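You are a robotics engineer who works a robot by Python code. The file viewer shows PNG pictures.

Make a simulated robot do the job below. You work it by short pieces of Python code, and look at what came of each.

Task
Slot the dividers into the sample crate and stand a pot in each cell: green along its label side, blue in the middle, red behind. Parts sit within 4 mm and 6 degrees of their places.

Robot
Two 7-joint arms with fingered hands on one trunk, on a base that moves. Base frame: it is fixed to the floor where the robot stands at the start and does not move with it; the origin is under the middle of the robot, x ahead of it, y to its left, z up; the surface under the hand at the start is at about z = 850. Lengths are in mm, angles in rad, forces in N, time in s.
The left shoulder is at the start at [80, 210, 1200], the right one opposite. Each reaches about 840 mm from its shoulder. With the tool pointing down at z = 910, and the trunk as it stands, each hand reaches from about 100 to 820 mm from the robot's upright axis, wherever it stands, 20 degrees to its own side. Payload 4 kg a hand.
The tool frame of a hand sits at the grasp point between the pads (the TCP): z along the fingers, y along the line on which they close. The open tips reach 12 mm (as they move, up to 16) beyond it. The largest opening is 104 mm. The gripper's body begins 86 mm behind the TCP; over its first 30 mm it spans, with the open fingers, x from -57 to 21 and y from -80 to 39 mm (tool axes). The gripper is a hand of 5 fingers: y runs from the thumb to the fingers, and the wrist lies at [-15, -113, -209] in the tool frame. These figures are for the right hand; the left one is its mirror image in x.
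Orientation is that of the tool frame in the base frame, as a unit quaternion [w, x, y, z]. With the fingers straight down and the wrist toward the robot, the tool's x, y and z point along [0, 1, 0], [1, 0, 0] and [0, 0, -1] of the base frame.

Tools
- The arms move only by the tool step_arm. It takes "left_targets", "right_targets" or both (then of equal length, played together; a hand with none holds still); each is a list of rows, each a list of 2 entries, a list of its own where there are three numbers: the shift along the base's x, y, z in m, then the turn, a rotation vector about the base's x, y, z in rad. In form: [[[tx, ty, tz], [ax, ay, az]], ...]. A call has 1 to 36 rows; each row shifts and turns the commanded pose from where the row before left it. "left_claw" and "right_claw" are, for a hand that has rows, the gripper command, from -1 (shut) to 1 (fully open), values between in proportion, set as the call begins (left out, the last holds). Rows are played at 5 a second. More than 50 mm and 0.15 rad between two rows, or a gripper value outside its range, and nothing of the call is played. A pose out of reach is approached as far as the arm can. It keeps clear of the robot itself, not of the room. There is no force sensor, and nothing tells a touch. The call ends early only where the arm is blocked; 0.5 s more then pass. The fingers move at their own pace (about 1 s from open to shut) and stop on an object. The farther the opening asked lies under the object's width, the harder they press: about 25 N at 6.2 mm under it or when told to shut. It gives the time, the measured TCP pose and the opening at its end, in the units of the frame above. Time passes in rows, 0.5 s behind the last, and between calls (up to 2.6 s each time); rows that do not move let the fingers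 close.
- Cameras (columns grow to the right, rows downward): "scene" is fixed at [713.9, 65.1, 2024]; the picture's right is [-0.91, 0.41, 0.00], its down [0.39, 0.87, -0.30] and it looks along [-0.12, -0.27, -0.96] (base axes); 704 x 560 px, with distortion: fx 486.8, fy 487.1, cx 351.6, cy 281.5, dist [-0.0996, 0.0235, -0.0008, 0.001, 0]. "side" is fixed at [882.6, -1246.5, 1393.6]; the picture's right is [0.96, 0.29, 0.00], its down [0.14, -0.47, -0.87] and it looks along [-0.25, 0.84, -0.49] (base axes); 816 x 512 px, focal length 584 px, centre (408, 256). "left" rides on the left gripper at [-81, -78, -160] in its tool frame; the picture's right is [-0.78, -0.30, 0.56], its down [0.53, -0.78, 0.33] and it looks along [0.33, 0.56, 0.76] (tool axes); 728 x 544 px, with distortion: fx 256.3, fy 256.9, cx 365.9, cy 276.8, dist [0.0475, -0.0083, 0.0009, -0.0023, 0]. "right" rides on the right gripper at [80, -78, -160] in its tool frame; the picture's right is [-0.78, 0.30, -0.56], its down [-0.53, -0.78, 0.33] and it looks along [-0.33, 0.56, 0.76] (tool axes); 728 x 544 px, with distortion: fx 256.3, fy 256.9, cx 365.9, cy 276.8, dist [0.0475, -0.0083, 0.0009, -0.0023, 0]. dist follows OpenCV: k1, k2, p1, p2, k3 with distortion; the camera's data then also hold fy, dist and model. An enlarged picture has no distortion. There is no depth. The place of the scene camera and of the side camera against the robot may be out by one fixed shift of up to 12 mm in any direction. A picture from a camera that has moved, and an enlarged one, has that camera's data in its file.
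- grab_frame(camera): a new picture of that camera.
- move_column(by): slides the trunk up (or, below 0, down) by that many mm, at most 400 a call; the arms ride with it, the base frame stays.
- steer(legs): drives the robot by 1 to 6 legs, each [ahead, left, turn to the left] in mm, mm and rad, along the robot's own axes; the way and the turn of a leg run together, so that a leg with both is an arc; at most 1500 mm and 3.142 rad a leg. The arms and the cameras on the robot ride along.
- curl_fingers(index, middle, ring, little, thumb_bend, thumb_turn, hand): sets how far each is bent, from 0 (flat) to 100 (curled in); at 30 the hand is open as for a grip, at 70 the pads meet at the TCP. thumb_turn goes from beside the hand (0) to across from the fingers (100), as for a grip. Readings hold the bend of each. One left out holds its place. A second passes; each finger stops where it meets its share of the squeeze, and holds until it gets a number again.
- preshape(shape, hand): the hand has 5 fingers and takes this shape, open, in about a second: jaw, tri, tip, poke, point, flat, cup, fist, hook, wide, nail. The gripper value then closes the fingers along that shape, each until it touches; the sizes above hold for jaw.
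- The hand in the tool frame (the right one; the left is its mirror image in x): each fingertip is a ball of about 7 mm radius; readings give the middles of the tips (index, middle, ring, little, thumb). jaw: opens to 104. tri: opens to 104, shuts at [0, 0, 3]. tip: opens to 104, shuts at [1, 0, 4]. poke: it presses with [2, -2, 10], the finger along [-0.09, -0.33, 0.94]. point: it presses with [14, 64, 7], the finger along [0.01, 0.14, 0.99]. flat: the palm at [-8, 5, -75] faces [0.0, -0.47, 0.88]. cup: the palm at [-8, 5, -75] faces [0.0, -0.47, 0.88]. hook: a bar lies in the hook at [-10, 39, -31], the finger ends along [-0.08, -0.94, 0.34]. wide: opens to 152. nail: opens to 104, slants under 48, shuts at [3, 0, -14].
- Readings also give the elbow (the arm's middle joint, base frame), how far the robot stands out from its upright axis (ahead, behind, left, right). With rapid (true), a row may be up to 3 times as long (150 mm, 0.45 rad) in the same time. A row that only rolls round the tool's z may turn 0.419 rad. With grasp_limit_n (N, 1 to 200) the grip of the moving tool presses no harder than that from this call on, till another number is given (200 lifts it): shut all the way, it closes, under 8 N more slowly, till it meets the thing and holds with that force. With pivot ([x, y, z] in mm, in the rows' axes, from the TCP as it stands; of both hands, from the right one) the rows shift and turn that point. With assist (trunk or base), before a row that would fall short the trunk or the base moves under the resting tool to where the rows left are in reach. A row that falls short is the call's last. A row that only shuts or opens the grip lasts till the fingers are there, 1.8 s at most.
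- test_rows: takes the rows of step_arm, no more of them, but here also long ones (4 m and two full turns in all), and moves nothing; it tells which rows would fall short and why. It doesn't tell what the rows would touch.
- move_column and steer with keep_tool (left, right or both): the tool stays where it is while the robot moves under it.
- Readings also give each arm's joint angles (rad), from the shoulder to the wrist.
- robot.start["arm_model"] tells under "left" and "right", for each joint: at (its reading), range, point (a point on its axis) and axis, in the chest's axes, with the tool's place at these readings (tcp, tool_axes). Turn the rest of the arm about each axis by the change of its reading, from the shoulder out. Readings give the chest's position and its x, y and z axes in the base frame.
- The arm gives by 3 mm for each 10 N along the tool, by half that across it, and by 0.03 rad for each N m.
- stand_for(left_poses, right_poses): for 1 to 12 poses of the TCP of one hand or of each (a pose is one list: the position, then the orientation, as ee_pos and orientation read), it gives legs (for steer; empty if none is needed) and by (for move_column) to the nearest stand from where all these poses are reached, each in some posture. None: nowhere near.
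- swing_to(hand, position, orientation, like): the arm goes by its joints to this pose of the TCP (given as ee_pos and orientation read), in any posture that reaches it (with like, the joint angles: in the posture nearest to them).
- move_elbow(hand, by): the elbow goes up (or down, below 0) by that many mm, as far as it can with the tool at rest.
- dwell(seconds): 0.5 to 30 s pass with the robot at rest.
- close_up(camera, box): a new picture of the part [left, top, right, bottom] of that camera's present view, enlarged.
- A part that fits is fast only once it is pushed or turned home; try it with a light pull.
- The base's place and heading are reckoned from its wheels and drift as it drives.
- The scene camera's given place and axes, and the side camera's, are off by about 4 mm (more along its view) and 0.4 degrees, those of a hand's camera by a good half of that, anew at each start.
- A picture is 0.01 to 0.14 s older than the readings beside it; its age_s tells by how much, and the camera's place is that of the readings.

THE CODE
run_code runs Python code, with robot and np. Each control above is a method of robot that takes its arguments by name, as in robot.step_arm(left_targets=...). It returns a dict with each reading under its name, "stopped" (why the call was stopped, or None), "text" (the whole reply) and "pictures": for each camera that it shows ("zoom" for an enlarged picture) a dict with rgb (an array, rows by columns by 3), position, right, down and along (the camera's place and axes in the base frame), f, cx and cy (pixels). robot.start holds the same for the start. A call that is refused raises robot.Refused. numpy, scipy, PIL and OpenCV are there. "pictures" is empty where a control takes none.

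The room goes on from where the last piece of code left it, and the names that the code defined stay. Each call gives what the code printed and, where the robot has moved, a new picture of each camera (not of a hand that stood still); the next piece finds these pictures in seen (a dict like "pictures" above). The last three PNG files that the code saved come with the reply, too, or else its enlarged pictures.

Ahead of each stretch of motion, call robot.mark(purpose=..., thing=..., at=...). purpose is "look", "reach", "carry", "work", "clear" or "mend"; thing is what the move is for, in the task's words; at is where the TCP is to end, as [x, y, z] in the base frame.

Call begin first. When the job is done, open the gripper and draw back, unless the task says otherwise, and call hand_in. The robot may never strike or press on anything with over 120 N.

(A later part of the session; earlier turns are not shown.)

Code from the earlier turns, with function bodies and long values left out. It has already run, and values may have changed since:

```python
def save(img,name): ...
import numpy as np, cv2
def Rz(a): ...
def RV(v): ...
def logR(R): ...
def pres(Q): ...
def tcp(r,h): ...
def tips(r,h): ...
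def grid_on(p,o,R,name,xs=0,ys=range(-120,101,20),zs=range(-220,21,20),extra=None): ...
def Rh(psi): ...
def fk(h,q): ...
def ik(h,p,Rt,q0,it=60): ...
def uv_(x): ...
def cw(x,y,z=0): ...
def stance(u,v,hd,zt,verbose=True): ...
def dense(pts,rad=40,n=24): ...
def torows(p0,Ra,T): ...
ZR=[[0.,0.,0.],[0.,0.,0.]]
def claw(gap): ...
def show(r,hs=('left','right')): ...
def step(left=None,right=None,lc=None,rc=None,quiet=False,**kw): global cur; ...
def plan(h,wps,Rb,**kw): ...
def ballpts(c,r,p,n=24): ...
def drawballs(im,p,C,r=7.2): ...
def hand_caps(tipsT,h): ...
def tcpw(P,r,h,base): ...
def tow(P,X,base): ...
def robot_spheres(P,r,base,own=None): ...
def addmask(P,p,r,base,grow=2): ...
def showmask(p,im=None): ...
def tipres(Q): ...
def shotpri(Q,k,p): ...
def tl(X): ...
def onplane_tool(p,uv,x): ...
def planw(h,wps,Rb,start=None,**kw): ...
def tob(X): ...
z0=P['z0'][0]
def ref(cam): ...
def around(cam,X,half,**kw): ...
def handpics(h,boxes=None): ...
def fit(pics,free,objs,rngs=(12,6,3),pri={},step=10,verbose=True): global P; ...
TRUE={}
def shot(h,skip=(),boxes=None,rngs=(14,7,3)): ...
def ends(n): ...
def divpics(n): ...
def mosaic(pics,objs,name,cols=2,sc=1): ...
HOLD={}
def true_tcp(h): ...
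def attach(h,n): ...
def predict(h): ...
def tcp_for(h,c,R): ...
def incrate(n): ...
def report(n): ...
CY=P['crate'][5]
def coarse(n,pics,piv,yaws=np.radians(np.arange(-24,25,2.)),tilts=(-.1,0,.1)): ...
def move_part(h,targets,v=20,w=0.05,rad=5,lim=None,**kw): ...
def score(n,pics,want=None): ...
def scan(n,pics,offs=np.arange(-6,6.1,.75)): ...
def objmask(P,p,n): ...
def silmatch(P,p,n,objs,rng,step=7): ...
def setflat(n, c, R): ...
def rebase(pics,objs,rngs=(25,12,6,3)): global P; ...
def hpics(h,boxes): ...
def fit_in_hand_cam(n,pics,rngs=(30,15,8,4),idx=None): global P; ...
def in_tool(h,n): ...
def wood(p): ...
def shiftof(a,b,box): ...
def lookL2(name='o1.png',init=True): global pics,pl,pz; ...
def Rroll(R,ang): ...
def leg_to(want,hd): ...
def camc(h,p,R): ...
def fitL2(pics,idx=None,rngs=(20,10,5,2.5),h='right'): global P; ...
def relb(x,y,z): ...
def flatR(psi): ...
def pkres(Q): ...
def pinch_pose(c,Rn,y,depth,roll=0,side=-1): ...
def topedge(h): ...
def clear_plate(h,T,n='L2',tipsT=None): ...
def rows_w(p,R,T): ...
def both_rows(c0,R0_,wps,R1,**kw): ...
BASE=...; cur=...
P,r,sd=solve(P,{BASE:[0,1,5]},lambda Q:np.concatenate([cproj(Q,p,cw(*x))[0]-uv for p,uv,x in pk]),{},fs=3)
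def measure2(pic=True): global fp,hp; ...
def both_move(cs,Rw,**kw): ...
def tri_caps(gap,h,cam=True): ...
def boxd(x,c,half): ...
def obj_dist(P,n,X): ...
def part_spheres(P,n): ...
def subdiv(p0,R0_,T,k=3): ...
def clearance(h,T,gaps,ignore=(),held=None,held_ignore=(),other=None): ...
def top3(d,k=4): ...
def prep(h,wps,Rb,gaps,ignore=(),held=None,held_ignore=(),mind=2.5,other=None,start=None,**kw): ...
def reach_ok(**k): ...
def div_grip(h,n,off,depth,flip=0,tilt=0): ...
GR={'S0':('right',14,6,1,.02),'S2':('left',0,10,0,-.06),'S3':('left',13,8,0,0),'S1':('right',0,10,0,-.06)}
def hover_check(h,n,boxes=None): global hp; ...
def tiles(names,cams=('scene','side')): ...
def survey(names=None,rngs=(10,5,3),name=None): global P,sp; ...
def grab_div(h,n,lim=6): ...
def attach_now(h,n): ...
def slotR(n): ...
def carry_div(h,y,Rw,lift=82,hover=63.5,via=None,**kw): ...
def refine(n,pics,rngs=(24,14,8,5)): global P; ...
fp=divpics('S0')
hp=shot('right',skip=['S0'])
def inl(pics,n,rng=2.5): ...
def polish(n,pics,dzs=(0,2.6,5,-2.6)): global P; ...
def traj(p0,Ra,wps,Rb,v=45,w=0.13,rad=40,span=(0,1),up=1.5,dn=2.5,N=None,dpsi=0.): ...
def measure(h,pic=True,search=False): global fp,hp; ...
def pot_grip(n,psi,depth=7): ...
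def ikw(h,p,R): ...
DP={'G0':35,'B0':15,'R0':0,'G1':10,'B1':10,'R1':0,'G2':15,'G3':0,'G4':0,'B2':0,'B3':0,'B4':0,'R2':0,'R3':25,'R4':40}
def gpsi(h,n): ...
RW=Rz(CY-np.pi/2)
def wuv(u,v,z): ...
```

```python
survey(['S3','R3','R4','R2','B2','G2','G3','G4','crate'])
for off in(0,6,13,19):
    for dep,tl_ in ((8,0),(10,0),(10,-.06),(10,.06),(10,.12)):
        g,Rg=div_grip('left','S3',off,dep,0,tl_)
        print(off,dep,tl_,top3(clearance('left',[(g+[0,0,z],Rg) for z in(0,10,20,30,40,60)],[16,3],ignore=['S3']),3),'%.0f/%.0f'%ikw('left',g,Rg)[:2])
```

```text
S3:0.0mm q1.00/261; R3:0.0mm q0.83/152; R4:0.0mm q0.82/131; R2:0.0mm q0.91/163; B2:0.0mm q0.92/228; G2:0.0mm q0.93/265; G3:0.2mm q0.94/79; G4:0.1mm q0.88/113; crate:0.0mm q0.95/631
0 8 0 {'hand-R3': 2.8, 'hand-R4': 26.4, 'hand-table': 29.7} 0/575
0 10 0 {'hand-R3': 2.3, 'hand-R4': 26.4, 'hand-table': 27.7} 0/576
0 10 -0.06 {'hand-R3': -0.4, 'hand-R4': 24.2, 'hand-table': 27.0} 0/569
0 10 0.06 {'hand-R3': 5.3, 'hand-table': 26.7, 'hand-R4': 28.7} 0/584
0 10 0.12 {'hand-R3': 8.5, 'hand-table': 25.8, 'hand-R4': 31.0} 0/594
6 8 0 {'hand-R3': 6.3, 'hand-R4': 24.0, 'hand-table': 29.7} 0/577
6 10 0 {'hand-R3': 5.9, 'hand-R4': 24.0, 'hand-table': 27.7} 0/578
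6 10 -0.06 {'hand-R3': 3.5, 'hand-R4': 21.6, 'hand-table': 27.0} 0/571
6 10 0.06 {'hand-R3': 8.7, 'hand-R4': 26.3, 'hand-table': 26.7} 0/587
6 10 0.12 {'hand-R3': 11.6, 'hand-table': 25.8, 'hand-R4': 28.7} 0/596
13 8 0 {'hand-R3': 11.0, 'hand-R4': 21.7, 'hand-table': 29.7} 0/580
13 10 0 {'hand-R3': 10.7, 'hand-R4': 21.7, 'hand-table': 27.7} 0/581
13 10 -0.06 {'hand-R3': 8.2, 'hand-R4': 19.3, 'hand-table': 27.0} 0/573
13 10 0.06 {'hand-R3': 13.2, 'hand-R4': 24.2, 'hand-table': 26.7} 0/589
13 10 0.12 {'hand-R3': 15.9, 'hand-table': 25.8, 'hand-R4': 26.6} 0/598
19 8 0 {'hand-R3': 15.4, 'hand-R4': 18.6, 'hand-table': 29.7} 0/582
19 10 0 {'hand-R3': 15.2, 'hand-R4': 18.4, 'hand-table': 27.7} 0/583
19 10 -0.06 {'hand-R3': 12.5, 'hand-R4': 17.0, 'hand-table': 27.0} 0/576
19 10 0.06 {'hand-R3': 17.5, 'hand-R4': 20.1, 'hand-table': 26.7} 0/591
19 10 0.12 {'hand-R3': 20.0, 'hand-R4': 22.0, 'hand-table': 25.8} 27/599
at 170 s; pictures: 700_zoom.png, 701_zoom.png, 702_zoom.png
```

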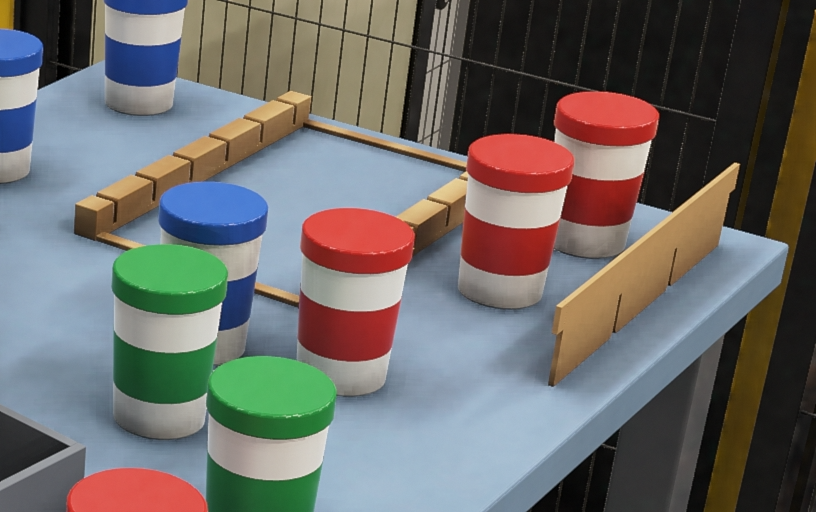

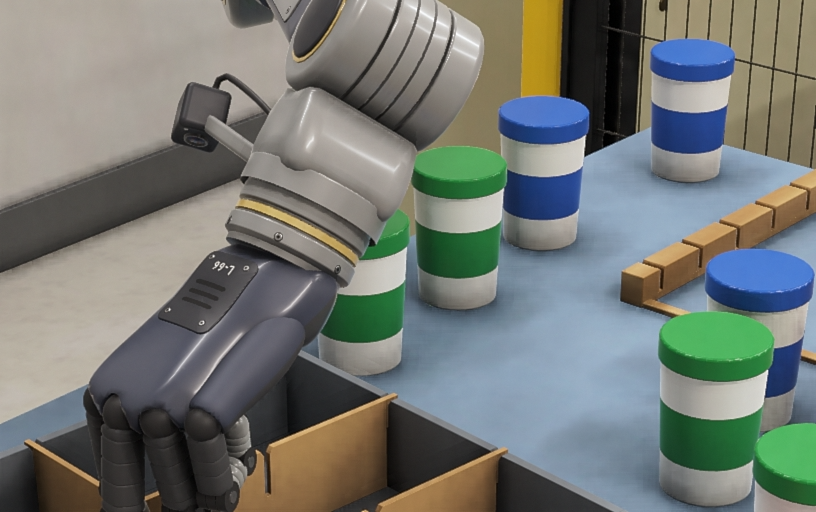

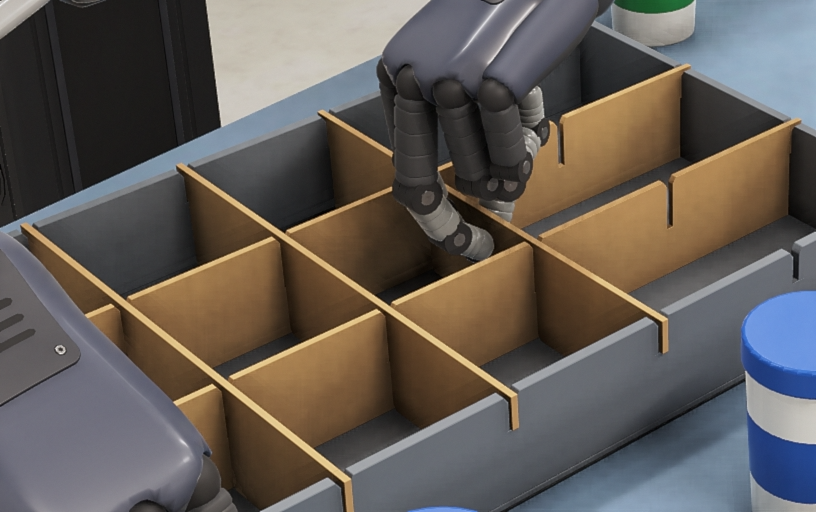

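```python
GR['S3']=('left',12,10,0,-.04)
g,Rg=div_grip('left','S3',*GR['S3'][1:]); hov=g+[0,0,38]; top=z0+135; a,Ra=true_tcp('left')
k=dict(v=40,w=0.12,rad=[(30,40),(40,18)],span=(.1,.88),dn=3)
rows=prep('left',[np.r_[a[:2],top],np.r_[hov[:2],top],hov],Rg,[16],ignore=['S2'],mind=5,**k); reach_ok(left=rows)
robot.mark(purpose='clear',thing='short divider',at=tob(a+[0,0,40]))
step(left=[ZR],lc=claw(16)); HOLD.pop('left')
robot.mark(purpose='reach',thing='short divider',at=tob(g))
step(left=rows)
hover_check('left','S3'); survey(['S2','S3','crate','R3','R4']); save(hp[2]['rgb'][::2,::2],'o1.png')
```

```text
left 22 rows; clearance {'hand-L2': 13.9, 'hand-S3': 19.3, 'hand-R3': 21.3, 'hand-L1': 22.7}
t 171.5 stopped None
  left [ 553.  -471.4  893.8] psi -121.10 z axis [ 0.054 -0.106 -0.993] gap 16.2 elbow [469.9, -93.0, 1073.3] q [-0.37  0.55 -0.32  1.07  0.76 -1.18 -1.2 ]
t 176.4 stopped None
  left [999.8 -45.2 930.1] psi -22.44 z axis [ 0.038 -0.006 -0.999] gap 16.2 elbow [587.9, -1.4, 1134.1] q [ 0.4   0.9   0.13  0.62  0.25 -0.9  -0.59]
inliers {'other/left': '273/300'}
shot sh52 true-read [ 0.345  0.681 -0.854] [-0.002 -0.002  0.   ]
S3 top middle in tool [-14.538  -4.603  28.002] long [1.    0.006 0.008]
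S2:0.3mm q1.00/202; S3:0.1mm q0.99/148; crate:0.0mm q0.93/599; R3:0.5mm q0.87/76; R4:0.1mm q0.81/57
at 176 s; pictures: scene, left, side, o1.png
```

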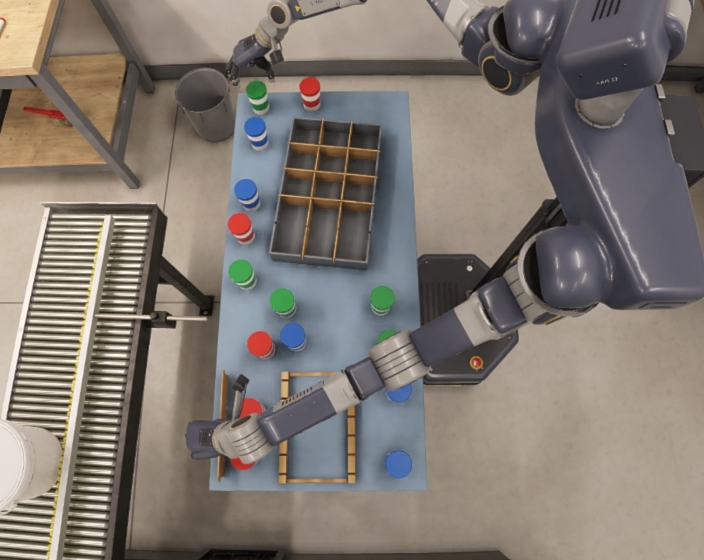

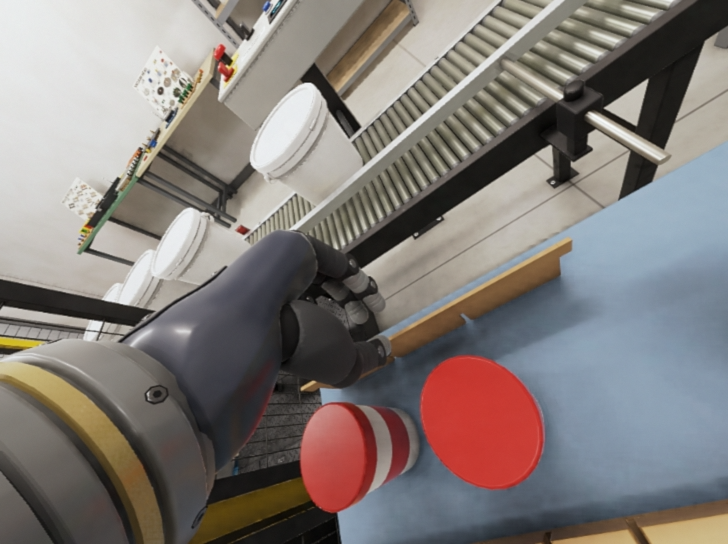

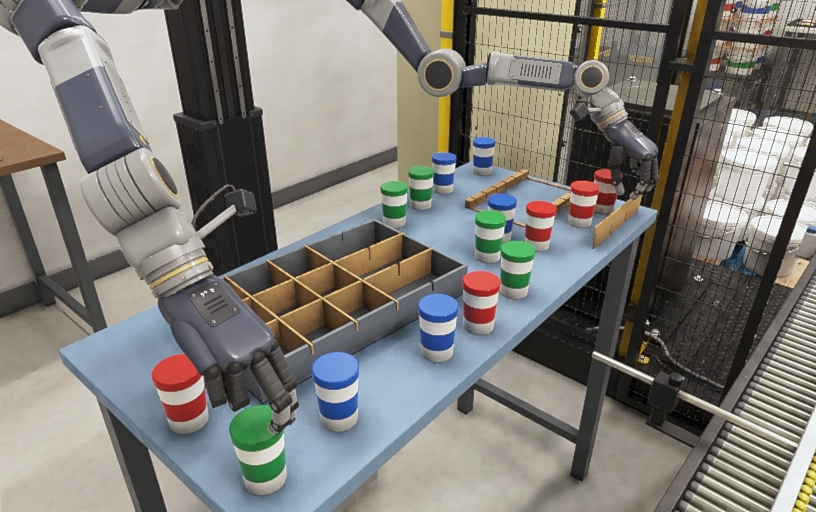

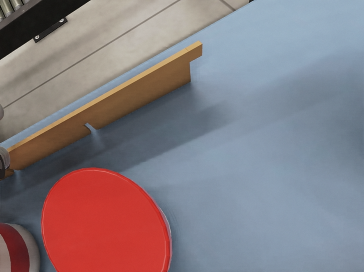

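```python
_step0=step; CMD={h:[np.array(x) for x in tcp(cur,h)] for h in('left','right')}; ERR=[]
def step(left=None,right=None,**kw):
    r=_step0(left=left,right=right,**kw)
    for h,rows in(('left',left),('right',right)):
        if rows is None: continue
        for t,w in rows: CMD[h][0]=CMD[h][0]+np.array(t)*1000; CMD[h][1]=RV(w)@CMD[h][1]
        p,R=tcp(r,h); e=p-CMD[h][0]; ERR.append((h,r['clock'],e,logR(R@CMD[h][1].T)))
        if not kw.get('quiet'): print('   read-cmd',e.round(1),ERR[-1][3].round(3))
    return r
g,Rg=div_grip('left','S3',*GR['S3'][1:]); g=g+Rg@[0,0.5,0]
rows=prep('left',[g+[0,0,26],g],Rg,[16],v=11,w=0.05,rad=5,mind=2); reach_ok(left=rows); step(left=rows)
hover_check('left','S3'); save(hp[2]['rgb'][::2,::2],'o1.png'); print(cur['left_fingertips'])
```

```text
left 6 rows; clearance {'hand-S3': 4.2, 'hand-R3': 8.7, 'hand-R4': 20.8, 'hand-table': 27.3}
t 178.6 stopped None
  left [997.5 -48.3 890.9] psi -23.10 z axis [ 0.04  -0.017 -0.999] gap 16.2 elbow [587.5, -4.6, 1134.4] q [ 0.4   0.89  0.15  0.49  0.3  -0.78 -0.66]
   read-cmd [ 0.5 -1.7 -1. ] [-0.003 -0.005 -0.006]
inliers {'other/left': '259/289'}
shot sh53 true-read [ 1.441  0.573 -0.122] [-0.009 -0.005 -0.004]
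S3 top middle in tool [-11.087  -2.886 -10.292] long [ 1.    -0.01  -0.007]
[[-8.3, 14.2, 3.9], [9.0, 15.3, 4.4], [24.6, -7.5, -55.0], [35.1, -8.7, -61.5], [-0.1, -16.2, 2.8]]
at 179 s; pictures: scene, left, side, o1.png
```

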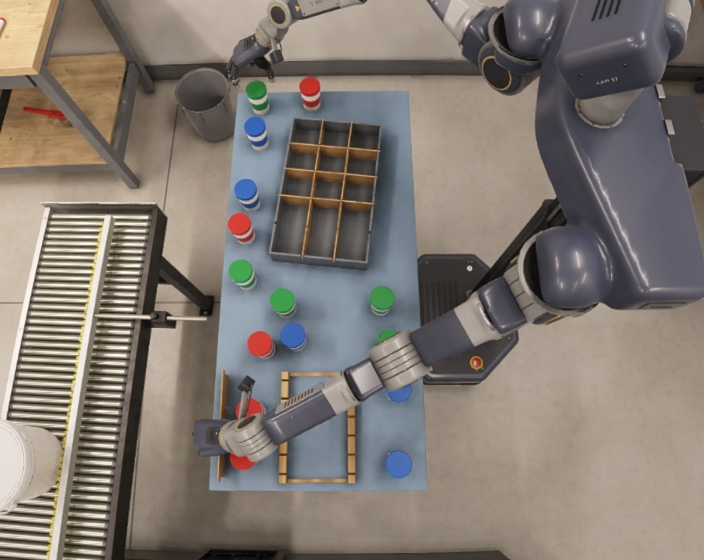

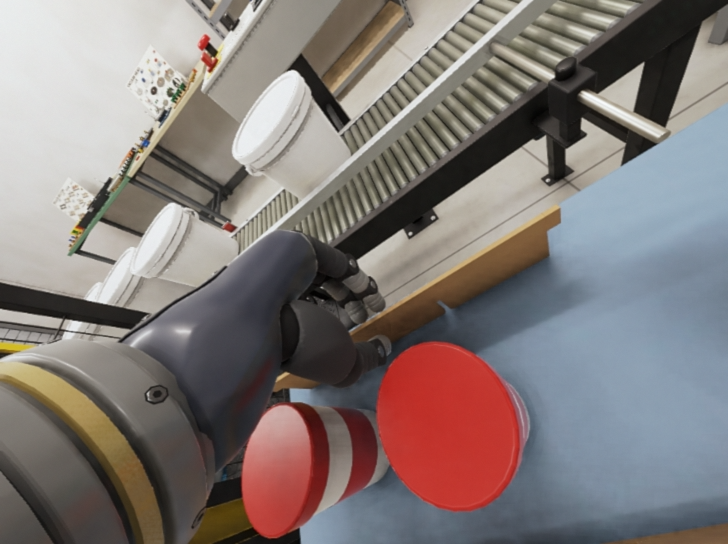

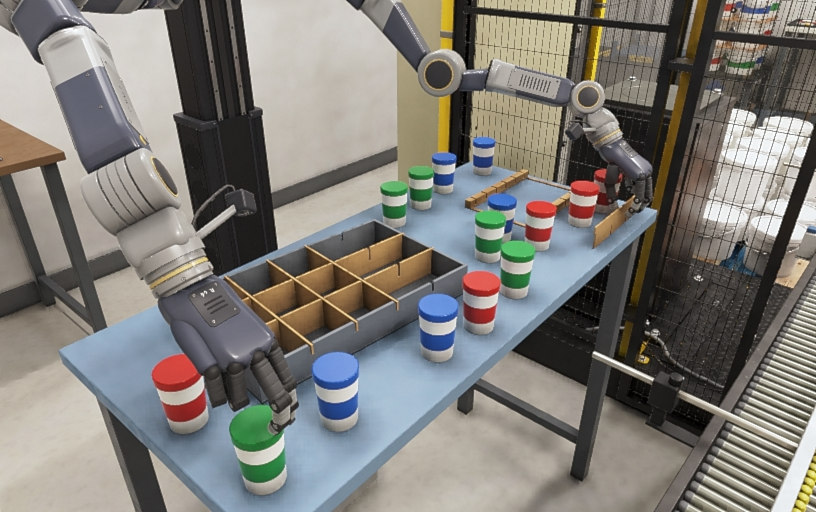

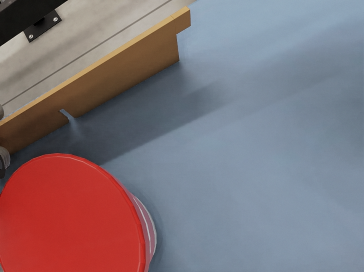

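```python
grab_div('left','S3',lim=6.5)
mosaic([fp[2],fp[3],hp[2],hp[3]],['S3','R3','R4'],'o1.png',sc=.7)
```

```text
t 180.3 stopped None
  left [997.4 -48.3 890.7] psi -23.10 z axis [ 0.04  -0.017 -0.999] gap 0.0 elbow [587.5, -4.6, 1134.4] q [ 0.4   0.89  0.15  0.49  0.3  -0.78 -0.66]
   read-cmd [ 0.4 -1.7 -1.2] [-0.003 -0.005 -0.006]
inliers {'other/left': '78/115'}
shot sh54 true-read [ 0.895 -0.42   0.766] [-0.012 -0.005 -0.009]
inliers {'S3/left': '193/256', 'S3/scene': '139/157', 'S3/side': '303/316'}
polish [0.75, 0.75, 0.31, 0.75]
direct 0.75 refined 0.75
S3 in crate: centre [169.172 616.371   0.135] | bottom corners [183.778 501.023  -0.178] [154.566 731.719   0.448] | ear tips under [185.598 497.311  33.196] [155.426 735.589  33.843] | up [0.04  0.002 0.999]
in hand [-9.158 -5.845 39.595] top [-9.689 -1.266 -9.602] up [-0.011  0.093 -0.996]
yaw in hand 0.7 tips [[-8.8, 6.7, 4.0], [8.4, 5.3, 4.3], [0.0, -8.4, 2.7]]
at 180 s; pictures: scene, left, side, o1.png
```

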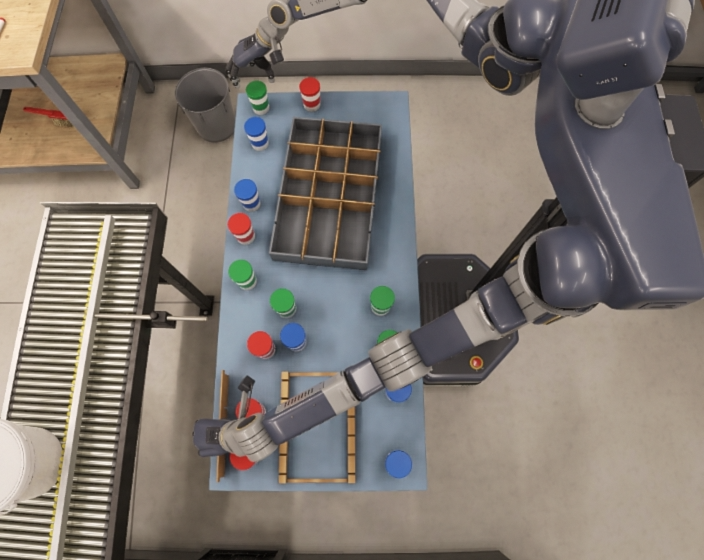

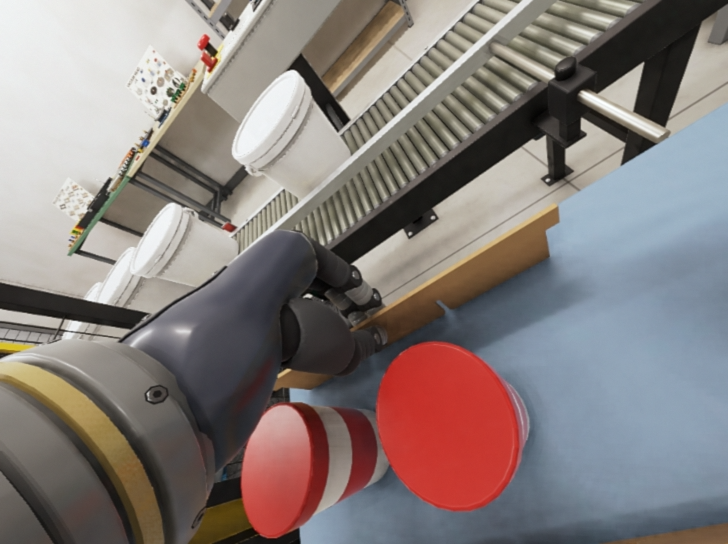

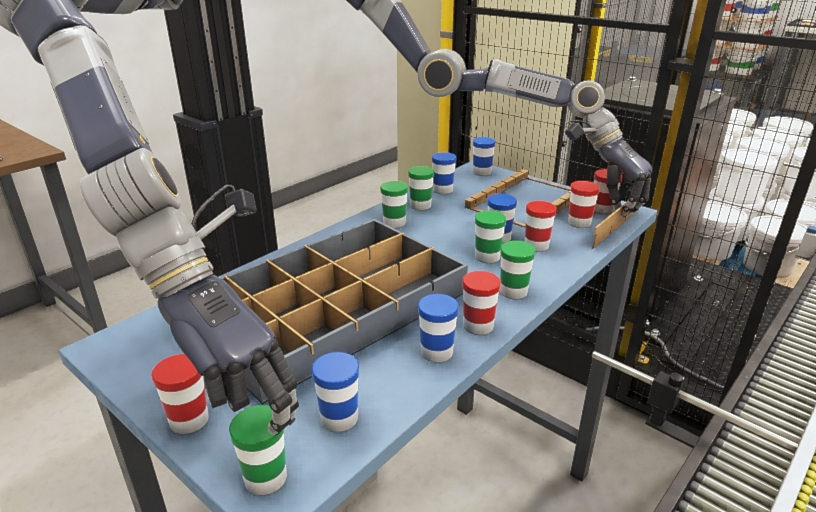

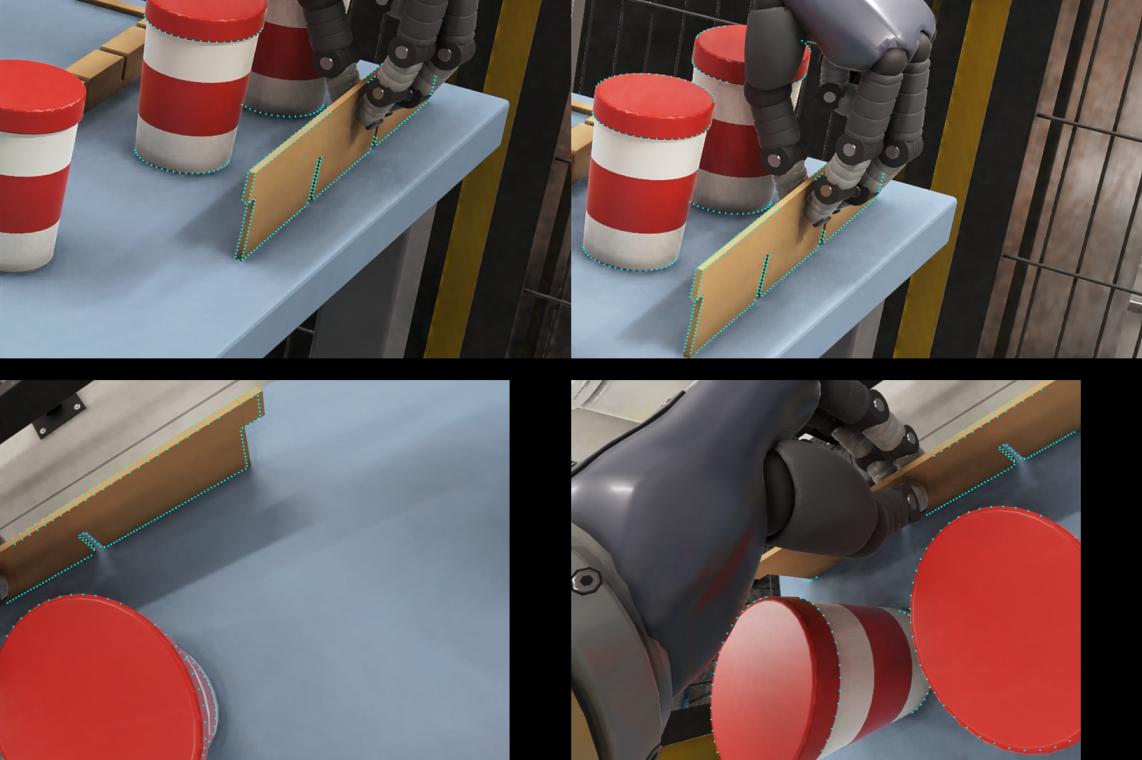

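```python
a,Ra=tcpw(P,cur,'left',BASE); TRUE['left']=(a+[0.5,0.7,-0.6],Ra,cur['clock']); attach('left','S3')
RW=Rz(CY-np.pi/2)
carry_div('left',117.1,RW,lift=118,hover=65,rad=[(15,30),(40,14)],span=(.2,.86))
```

```text
in hand [-10.342  -4.692  38.232] top [-10.458  -0.576 -11.008] up [-0.002  0.083 -0.997]
left 27 rows; clearance {'hand-R3': 9.7, 'part-L1': 10.5, 'part-L2': 10.6, 'part-crate': 10.9}
t 186.8 stopped None
  left [ 600.1 -409.9  956. ] psi -119.93 z axis [-0.046 -0.071 -0.996] gap 0.0 elbow [488.3, -79.7, 1078.0] q [-0.22  0.58 -0.23  1.21  0.81 -1.51 -1.18]
   read-cmd [-1.8 -1.1 -0.8] [-0.004  0.006  0.   ]
inliers {'crate/left': '407/467', 'other/left': '808/868'}
shot sh55 true-read [-0.998 -0.056  0.483] [ 0.001  0.003 -0.001]
coarse 0.00
inliers {'S3/left': '255/262', 'S3/scene': '139/146', 'S3/side': '352/450'}
polish [0.74, 0.58, 0.29, 0.49]
direct 0.74 refined 0.74
S3 in crate: centre [ -1.914 115.886  65.667] | bottom corners [-118.164  113.912   66.504] [114.335 117.86   64.831] | ear tips under [-121.732  113.138   99.935] [118.408 117.216  98.207] | up [ 0.008 -0.021  1.   ]
in hand [-8.967 -5.6   38.985] top [ -8.959  -0.398 -10.152] up [ 0.     0.105 -0.994]
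yaw in hand 0.9 tips [[-8.8, 3.6, 4.6], [8.5, 5.5, 4.2], [0.0, -8.4, 2.7]]
at 187 s; pictures: scene, left, side, o1.png
```

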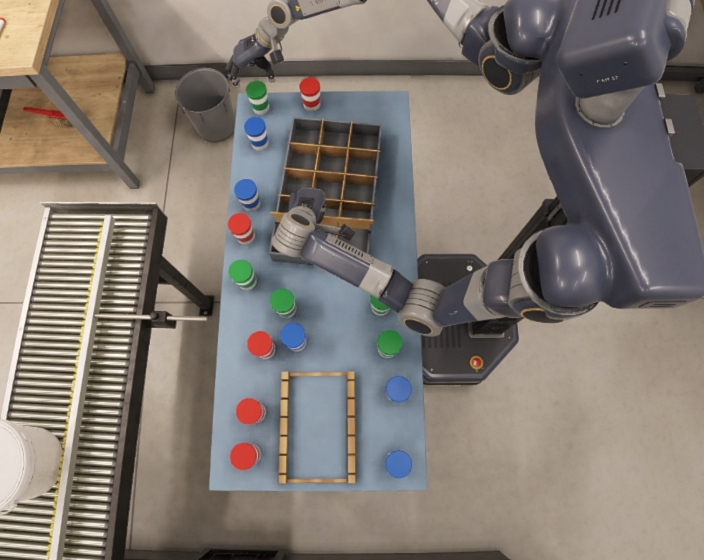

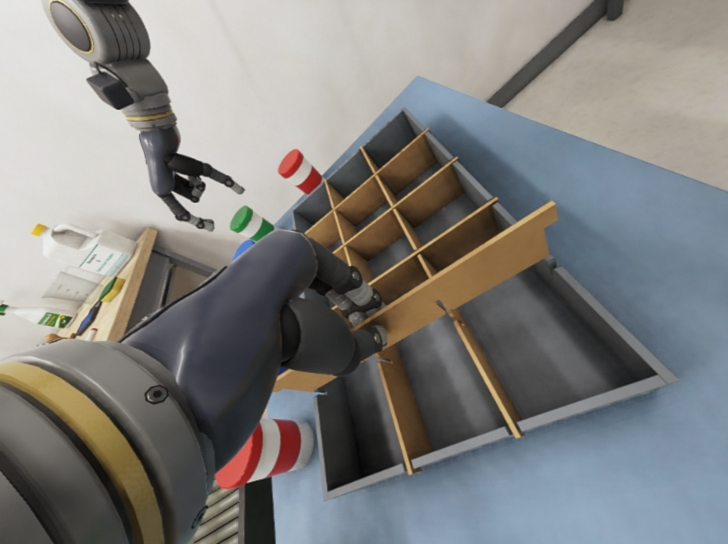

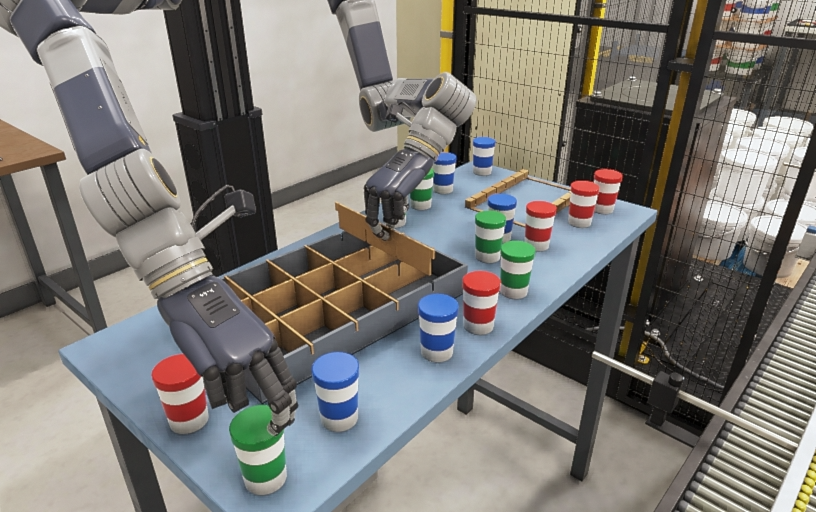

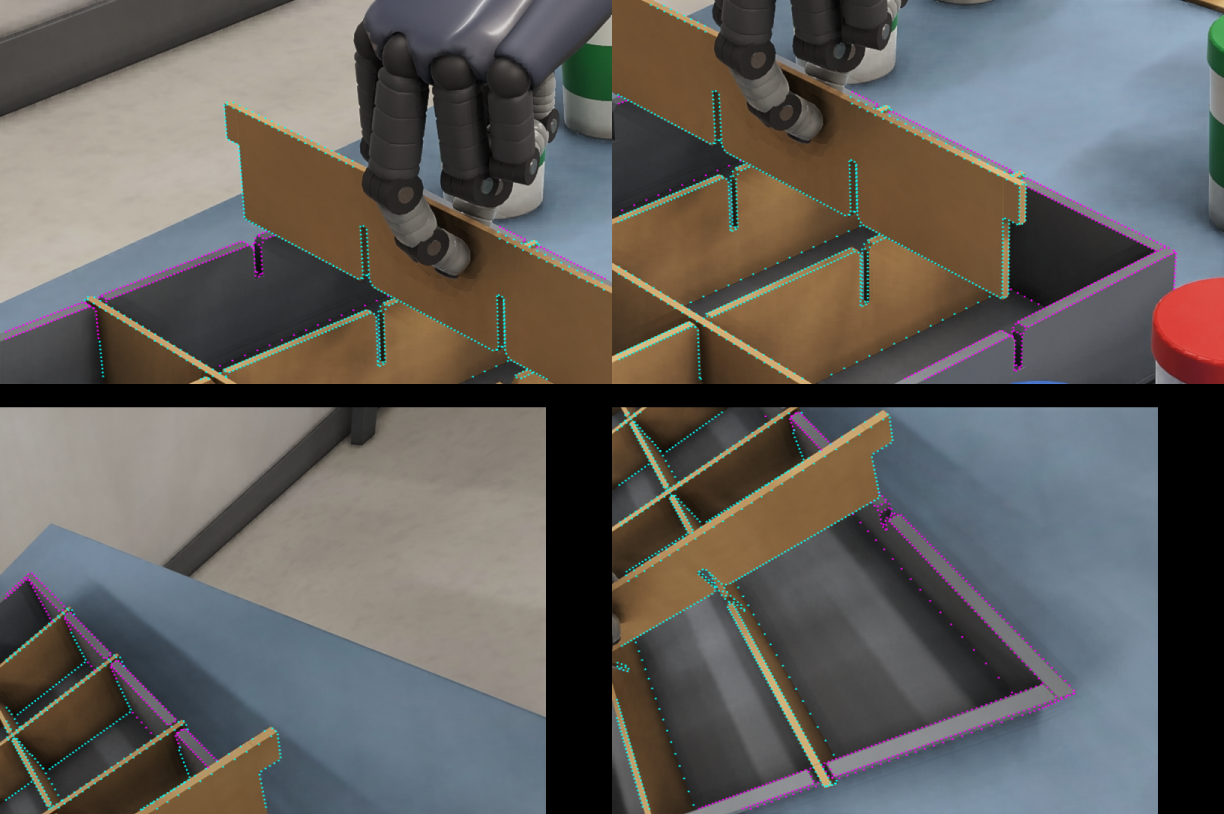

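```python
move_part('left',[(0,117.1,60),(0,117.1,35),RW],v=6,w=0.02,rad=1.5,span=(0,.22))
measure('left')
```

```text
t 188.8 stopped None
  left [ 603.9 -410.4  925.7] psi -121.15 z axis [-0.047 -0.086 -0.995] gap 0.0 elbow [484.6, -79.9, 1073.4] q [-0.22  0.56 -0.23  1.13  0.83 -1.45 -1.29]
   read-cmd [-0.3 -2.4 -0.6] [ 0.001  0.001 -0.004]
inliers {'crate/left': '439/523', 'other/left': '741/800'}
shot sh56 true-read [-0.883  1.013 -0.854] [ 0.     0.002 -0.002]
inliers {'S3/left': '241/241', 'S3/scene': '150/152', 'S3/side': '235/337'}
polish [0.79, 0.6, 0.25, 0.51]
direct 0.79 refined 0.79
S3 in crate: centre [  0.787 117.489  34.501] | bottom corners [-115.48   117.747   33.743] [117.053 117.231  35.258] | ear tips under [-119.519  117.441   67.128] [120.656 116.909  68.693] | up [-0.007 -0.009  1.   ]
in hand [-9.801 -5.083 38.437] top [ -9.962   0.277 -10.684] up [-0.003  0.108 -0.994]
yaw in hand 1.0 tips [[-8.4, 5.5, 4.8], [8.5, 5.5, 4.2], [0.0, -8.4, 2.7]]
at 189 s; pictures: scene, left, side, o1.png
```

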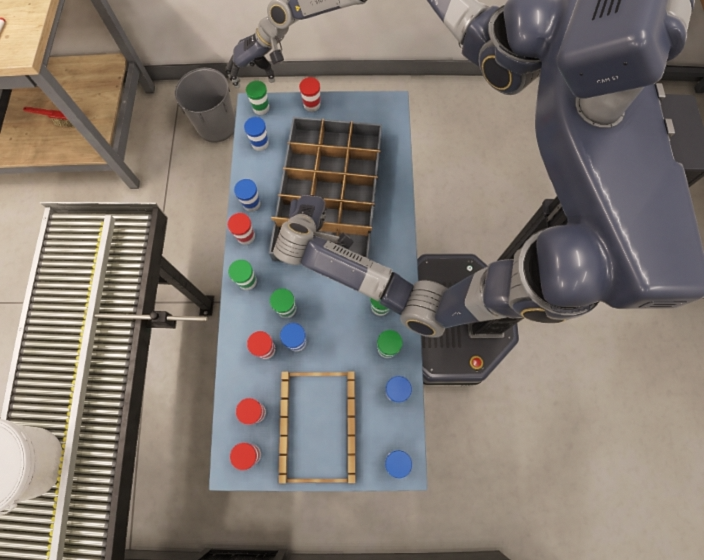

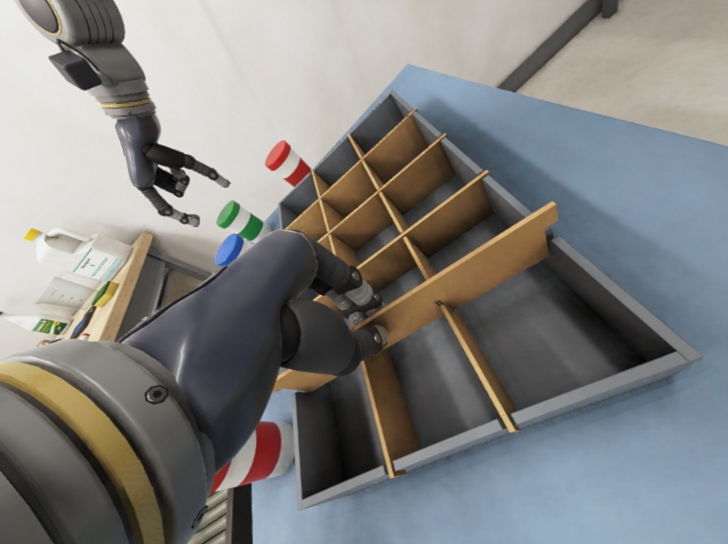

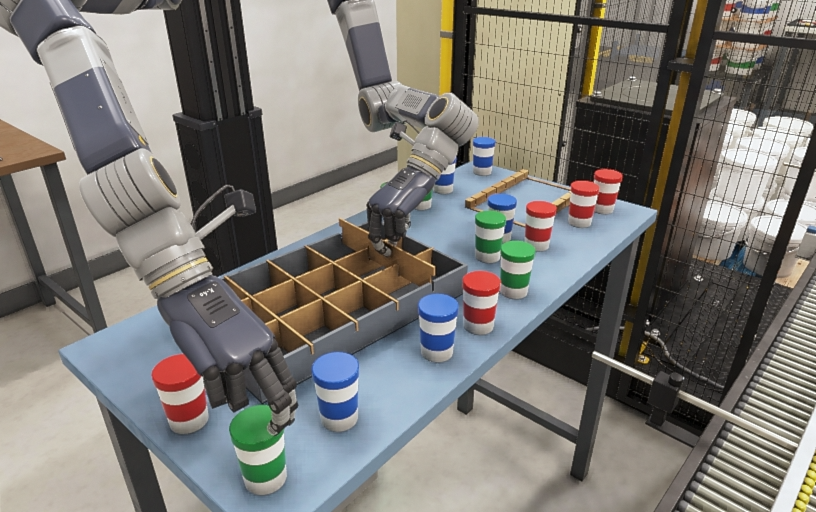

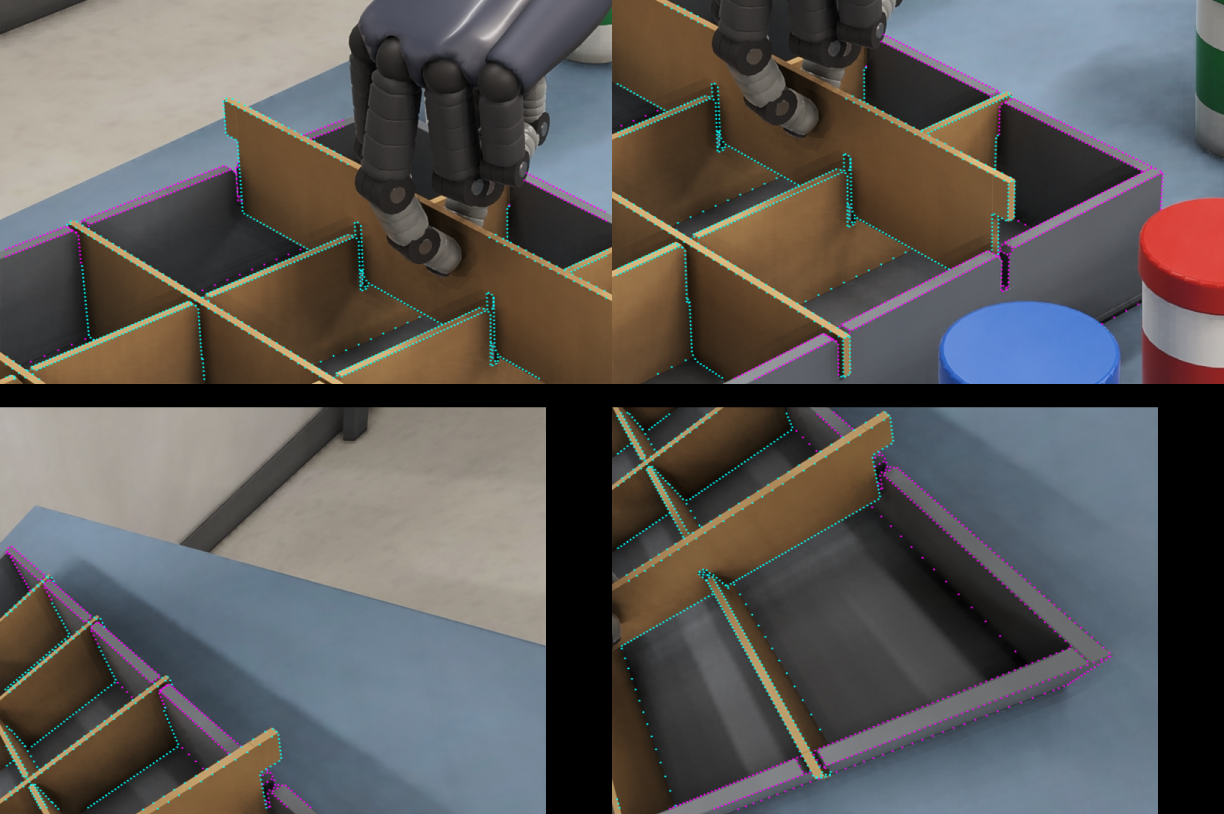

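```python
robot.mark(purpose='work',thing='short divider',at=tob(tcp_for('left',cw(0,117.1,4.6),RW)[0]))
move_part('left',[(0.1,117.1,30),(0.1,117.1,4.5),RW],v=7,w=0.02,rad=1.5,span=(0,.2))
measure('left')
```

```text
t 190.4 stopped None
  left [ 603.3 -411.   895.1] psi -121.11 z axis [-0.065 -0.094 -0.993] gap 0.0 elbow [482.4, -73.9, 1069.3] q [-0.22  0.55 -0.22  1.04  0.86 -1.38 -1.36]
   read-cmd [-0.5 -3.2 -1.1] [-0.001  0.009 -0.007]
inliers {'crate/left': '444/571', 'other/left': '720/766'}
shot sh57 true-read [-1.128 -0.025  0.405] [-0.     0.002 -0.001]
inliers {'S3/left': '225/229', 'S3/scene': '150/158', 'S3/side': '186/209'}
polish [0.89, 0.67, 0.28, 0.53]
direct 0.89 refined 0.89
S3 in crate: centre [ -0.152 116.864   5.013] | bottom corners [-116.421  116.789    5.075] [116.117 116.939   4.951] | ear tips under [-120.225  116.835   38.49 ] [119.956 116.99   38.361] | up [0.001 0.001 1.   ]
in hand [-10.376  -6.922  38.485] top [-10.812  -1.304 -10.605] up [-0.009  0.114 -0.993]
yaw in hand 1.1 tips [[-8.4, 5.5, 4.8], [8.5, 5.5, 4.2], [0.0, -8.4, 2.7]]
at 190 s; pictures: scene, left, side, o1.png
```

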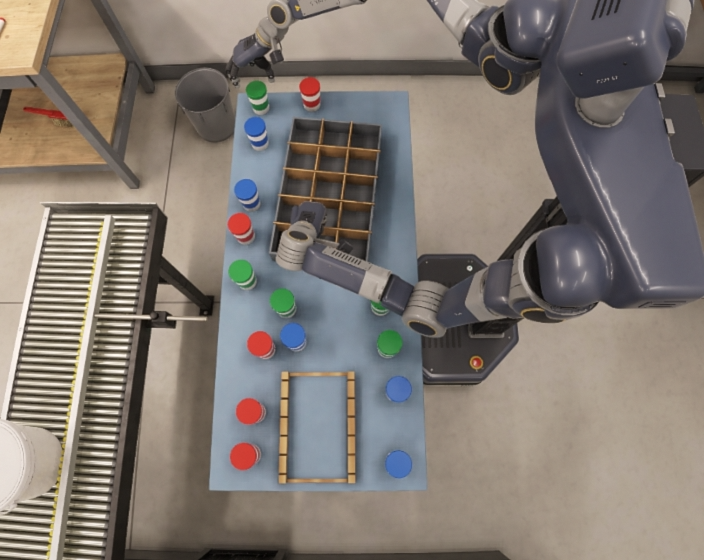

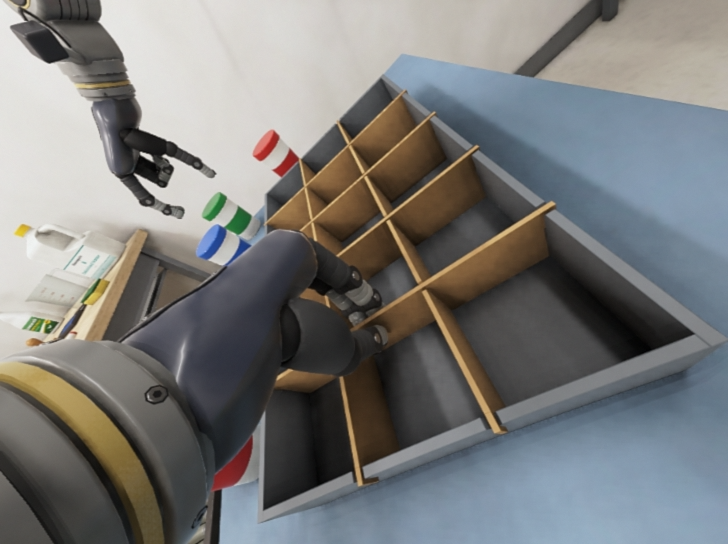

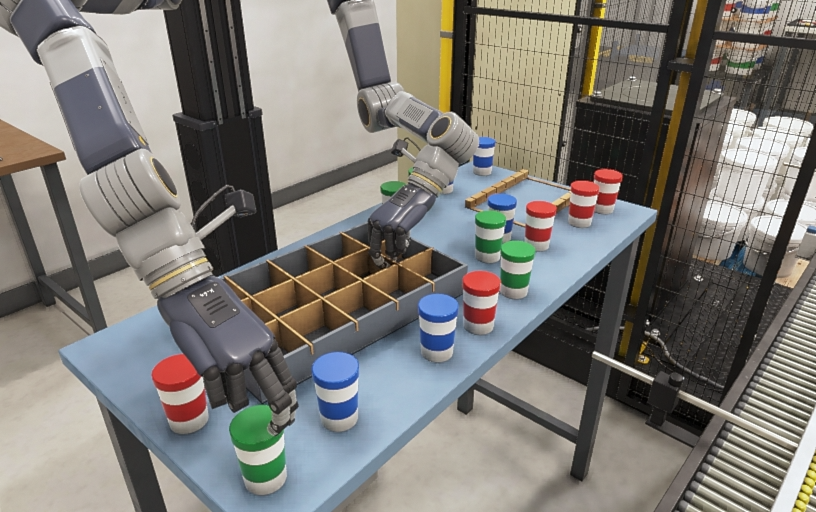

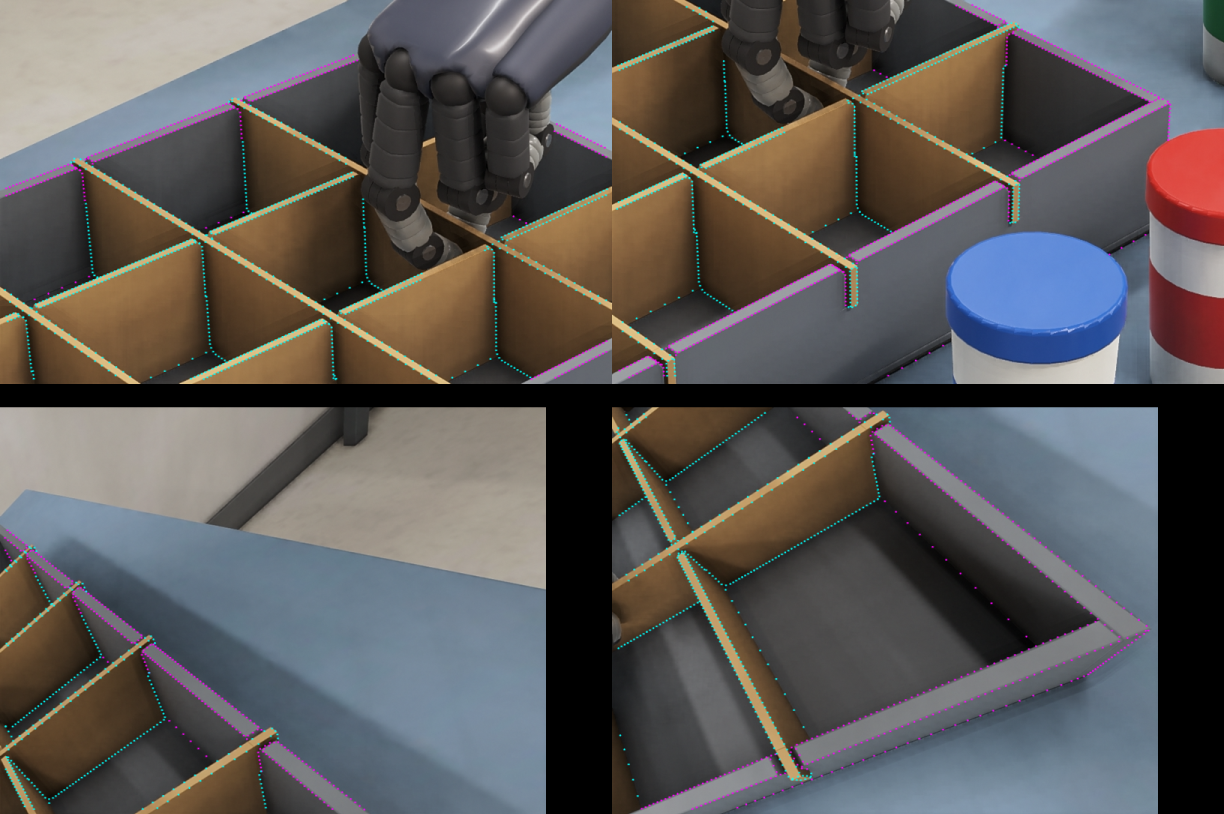

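```python
DP['G2']=20
g,Rg=pot_grip('G3',gpsi('left','G3')); hov=g+[0,0,36]; a,Ra=true_tcp('left'); top=z0+128; b=a+[0,0,36]
rows=prep('left',[b],Ra,[16],ignore=['S3'],v=16,dn=1.5)
k=dict(v=36,w=0.12,rad=[(25,40),(40,10)],span=(.1,.9))
rows2=prep('left',[np.r_[a[:2],top],np.r_[hov[:2],top],hov],Rg,[16,76],ignore=['S3'],start=(b,Ra),**k)
print(robot.test_rows(left_targets=rows+rows2)['text'][:600])
robot.mark(purpose='clear',thing='short divider',at=tob(b))
reach_ok(left=rows+rows2)
step(left=[ZR]+rows,lc=claw(16)); HOLD.pop('left')
robot.mark(purpose='reach',thing='green pot',at=tob(g))
a,Ra=tcpw(P,cur,'left',BASE)
rows2=prep('left',[np.r_[a[:2],top],np.r_[hov[:2],top],hov],Rg,[16,76],**k)
step(left=rows2,lc=claw(74))
survey(name='o2.png')
for n in('L1','L2','S0','S1','S2','S3'):
    polish(n,sp,dzs=(0,)); print(n,incrate(n)[0],incrate(n)[1][:,2])
```

```text
left 4 rows; clearance {'hand-L1': 8.1, 'hand-crate': 27.8, 'hand-L2': 28.6, 'hand-S2': 31.1}
left 11 rows; clearance {'hand-G3': 20.6, 'hand-L1': 24.9, 'hand-crate': 32.9, 'hand-S2': 33.7}
every row is in reach
left fingertips at the last pose, as now bent (base frame): [[531.0, -177.0, 964.0], [547.0, -171.0, 964.0], [561.0, -158.0, 1034.0], [572.0, -153.0, 1039.0], [536.0, -161.0, 965.0]]
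t 192.7 stopped None
  left [ 602.9 -409.7  930.4] psi -121.11 z axis [-0.063 -0.092 -0.994] gap 15.8 elbow [483.1, -78.6, 1074.0] q [-0.21  0.56 -0.22  1.13  0.85 -1.46 -1.28]
   read-cmd [-0.9 -1.9 -1.8] [ 0.     0.007 -0.007]
left 11 rows; clearance {'hand-S3': 18.3, 'hand-G3': 20.6, 'hand-L1': 23.9, 'hand-crate': 31.1}
t 195.9 stopped None
  left [ 538.2 -171.   968.3] psi -74.71 z axis [ 0.004 -0.003 -1.   ] gap 75.4 elbow [261.3, 40.7, 1057.1] q [ 0.06 -0.32  0.    2.23  0.52 -1.5  -0.88]
   read-cmd [-0.6 -2.9 -2.3] [-0.009  0.001  0.   ]
crate:0.0mm q0.95/1169; L1:0.6mm q0.92/434; S0:0.1mm q0.99/267; S1:0.1mm q0.95/289; S2:0.0mm q0.98/260; S3:0.1mm q0.98/288; G0:0.1mm q0.97/160; G1:0.0mm q0.97/246; G2:0.0mm q0.94/245; G3:0.2mm q0.97/96; G4:0.1mm q0.92/132; B0:0.0mm q0.95/230; B1:0.0mm q0.93/211; B2:0.1mm q0.93/176; B3:0.2mm q0.76/183; B4:0.3mm q0.97/158; R0:0.0mm q0.96/160; R1:0.1mm q0.92/231; R2:0.1mm q0.89/168; R3:0.4mm q0.87/157; R4:0.3mm q0.85/131; L2:0.0mm q0.90/363
polish [0.93]
L1 [39.064 -0.103  5.194] [-0.004  0.     1.   ]
polish [0.91]
L2 [-38.745  -0.143   5.23 ] [-0.009  0.     1.   ]
polish [0.94]
S0 [  -0.368 -117.345    5.073] [-0. -0.  1.]
polish [0.94]
S1 [ -0.273 -38.925   5.071] [0.    0.001 1.   ]
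polish [0.94]
S2 [ 0.114 38.986  5.064] [ 0. -0.  1.]
polish [0.94]
S3 [ -0.053 116.655   5.081] [-0.     0.004  1.   ]
at 196 s; pictures: scene, left, side, o2.png
```

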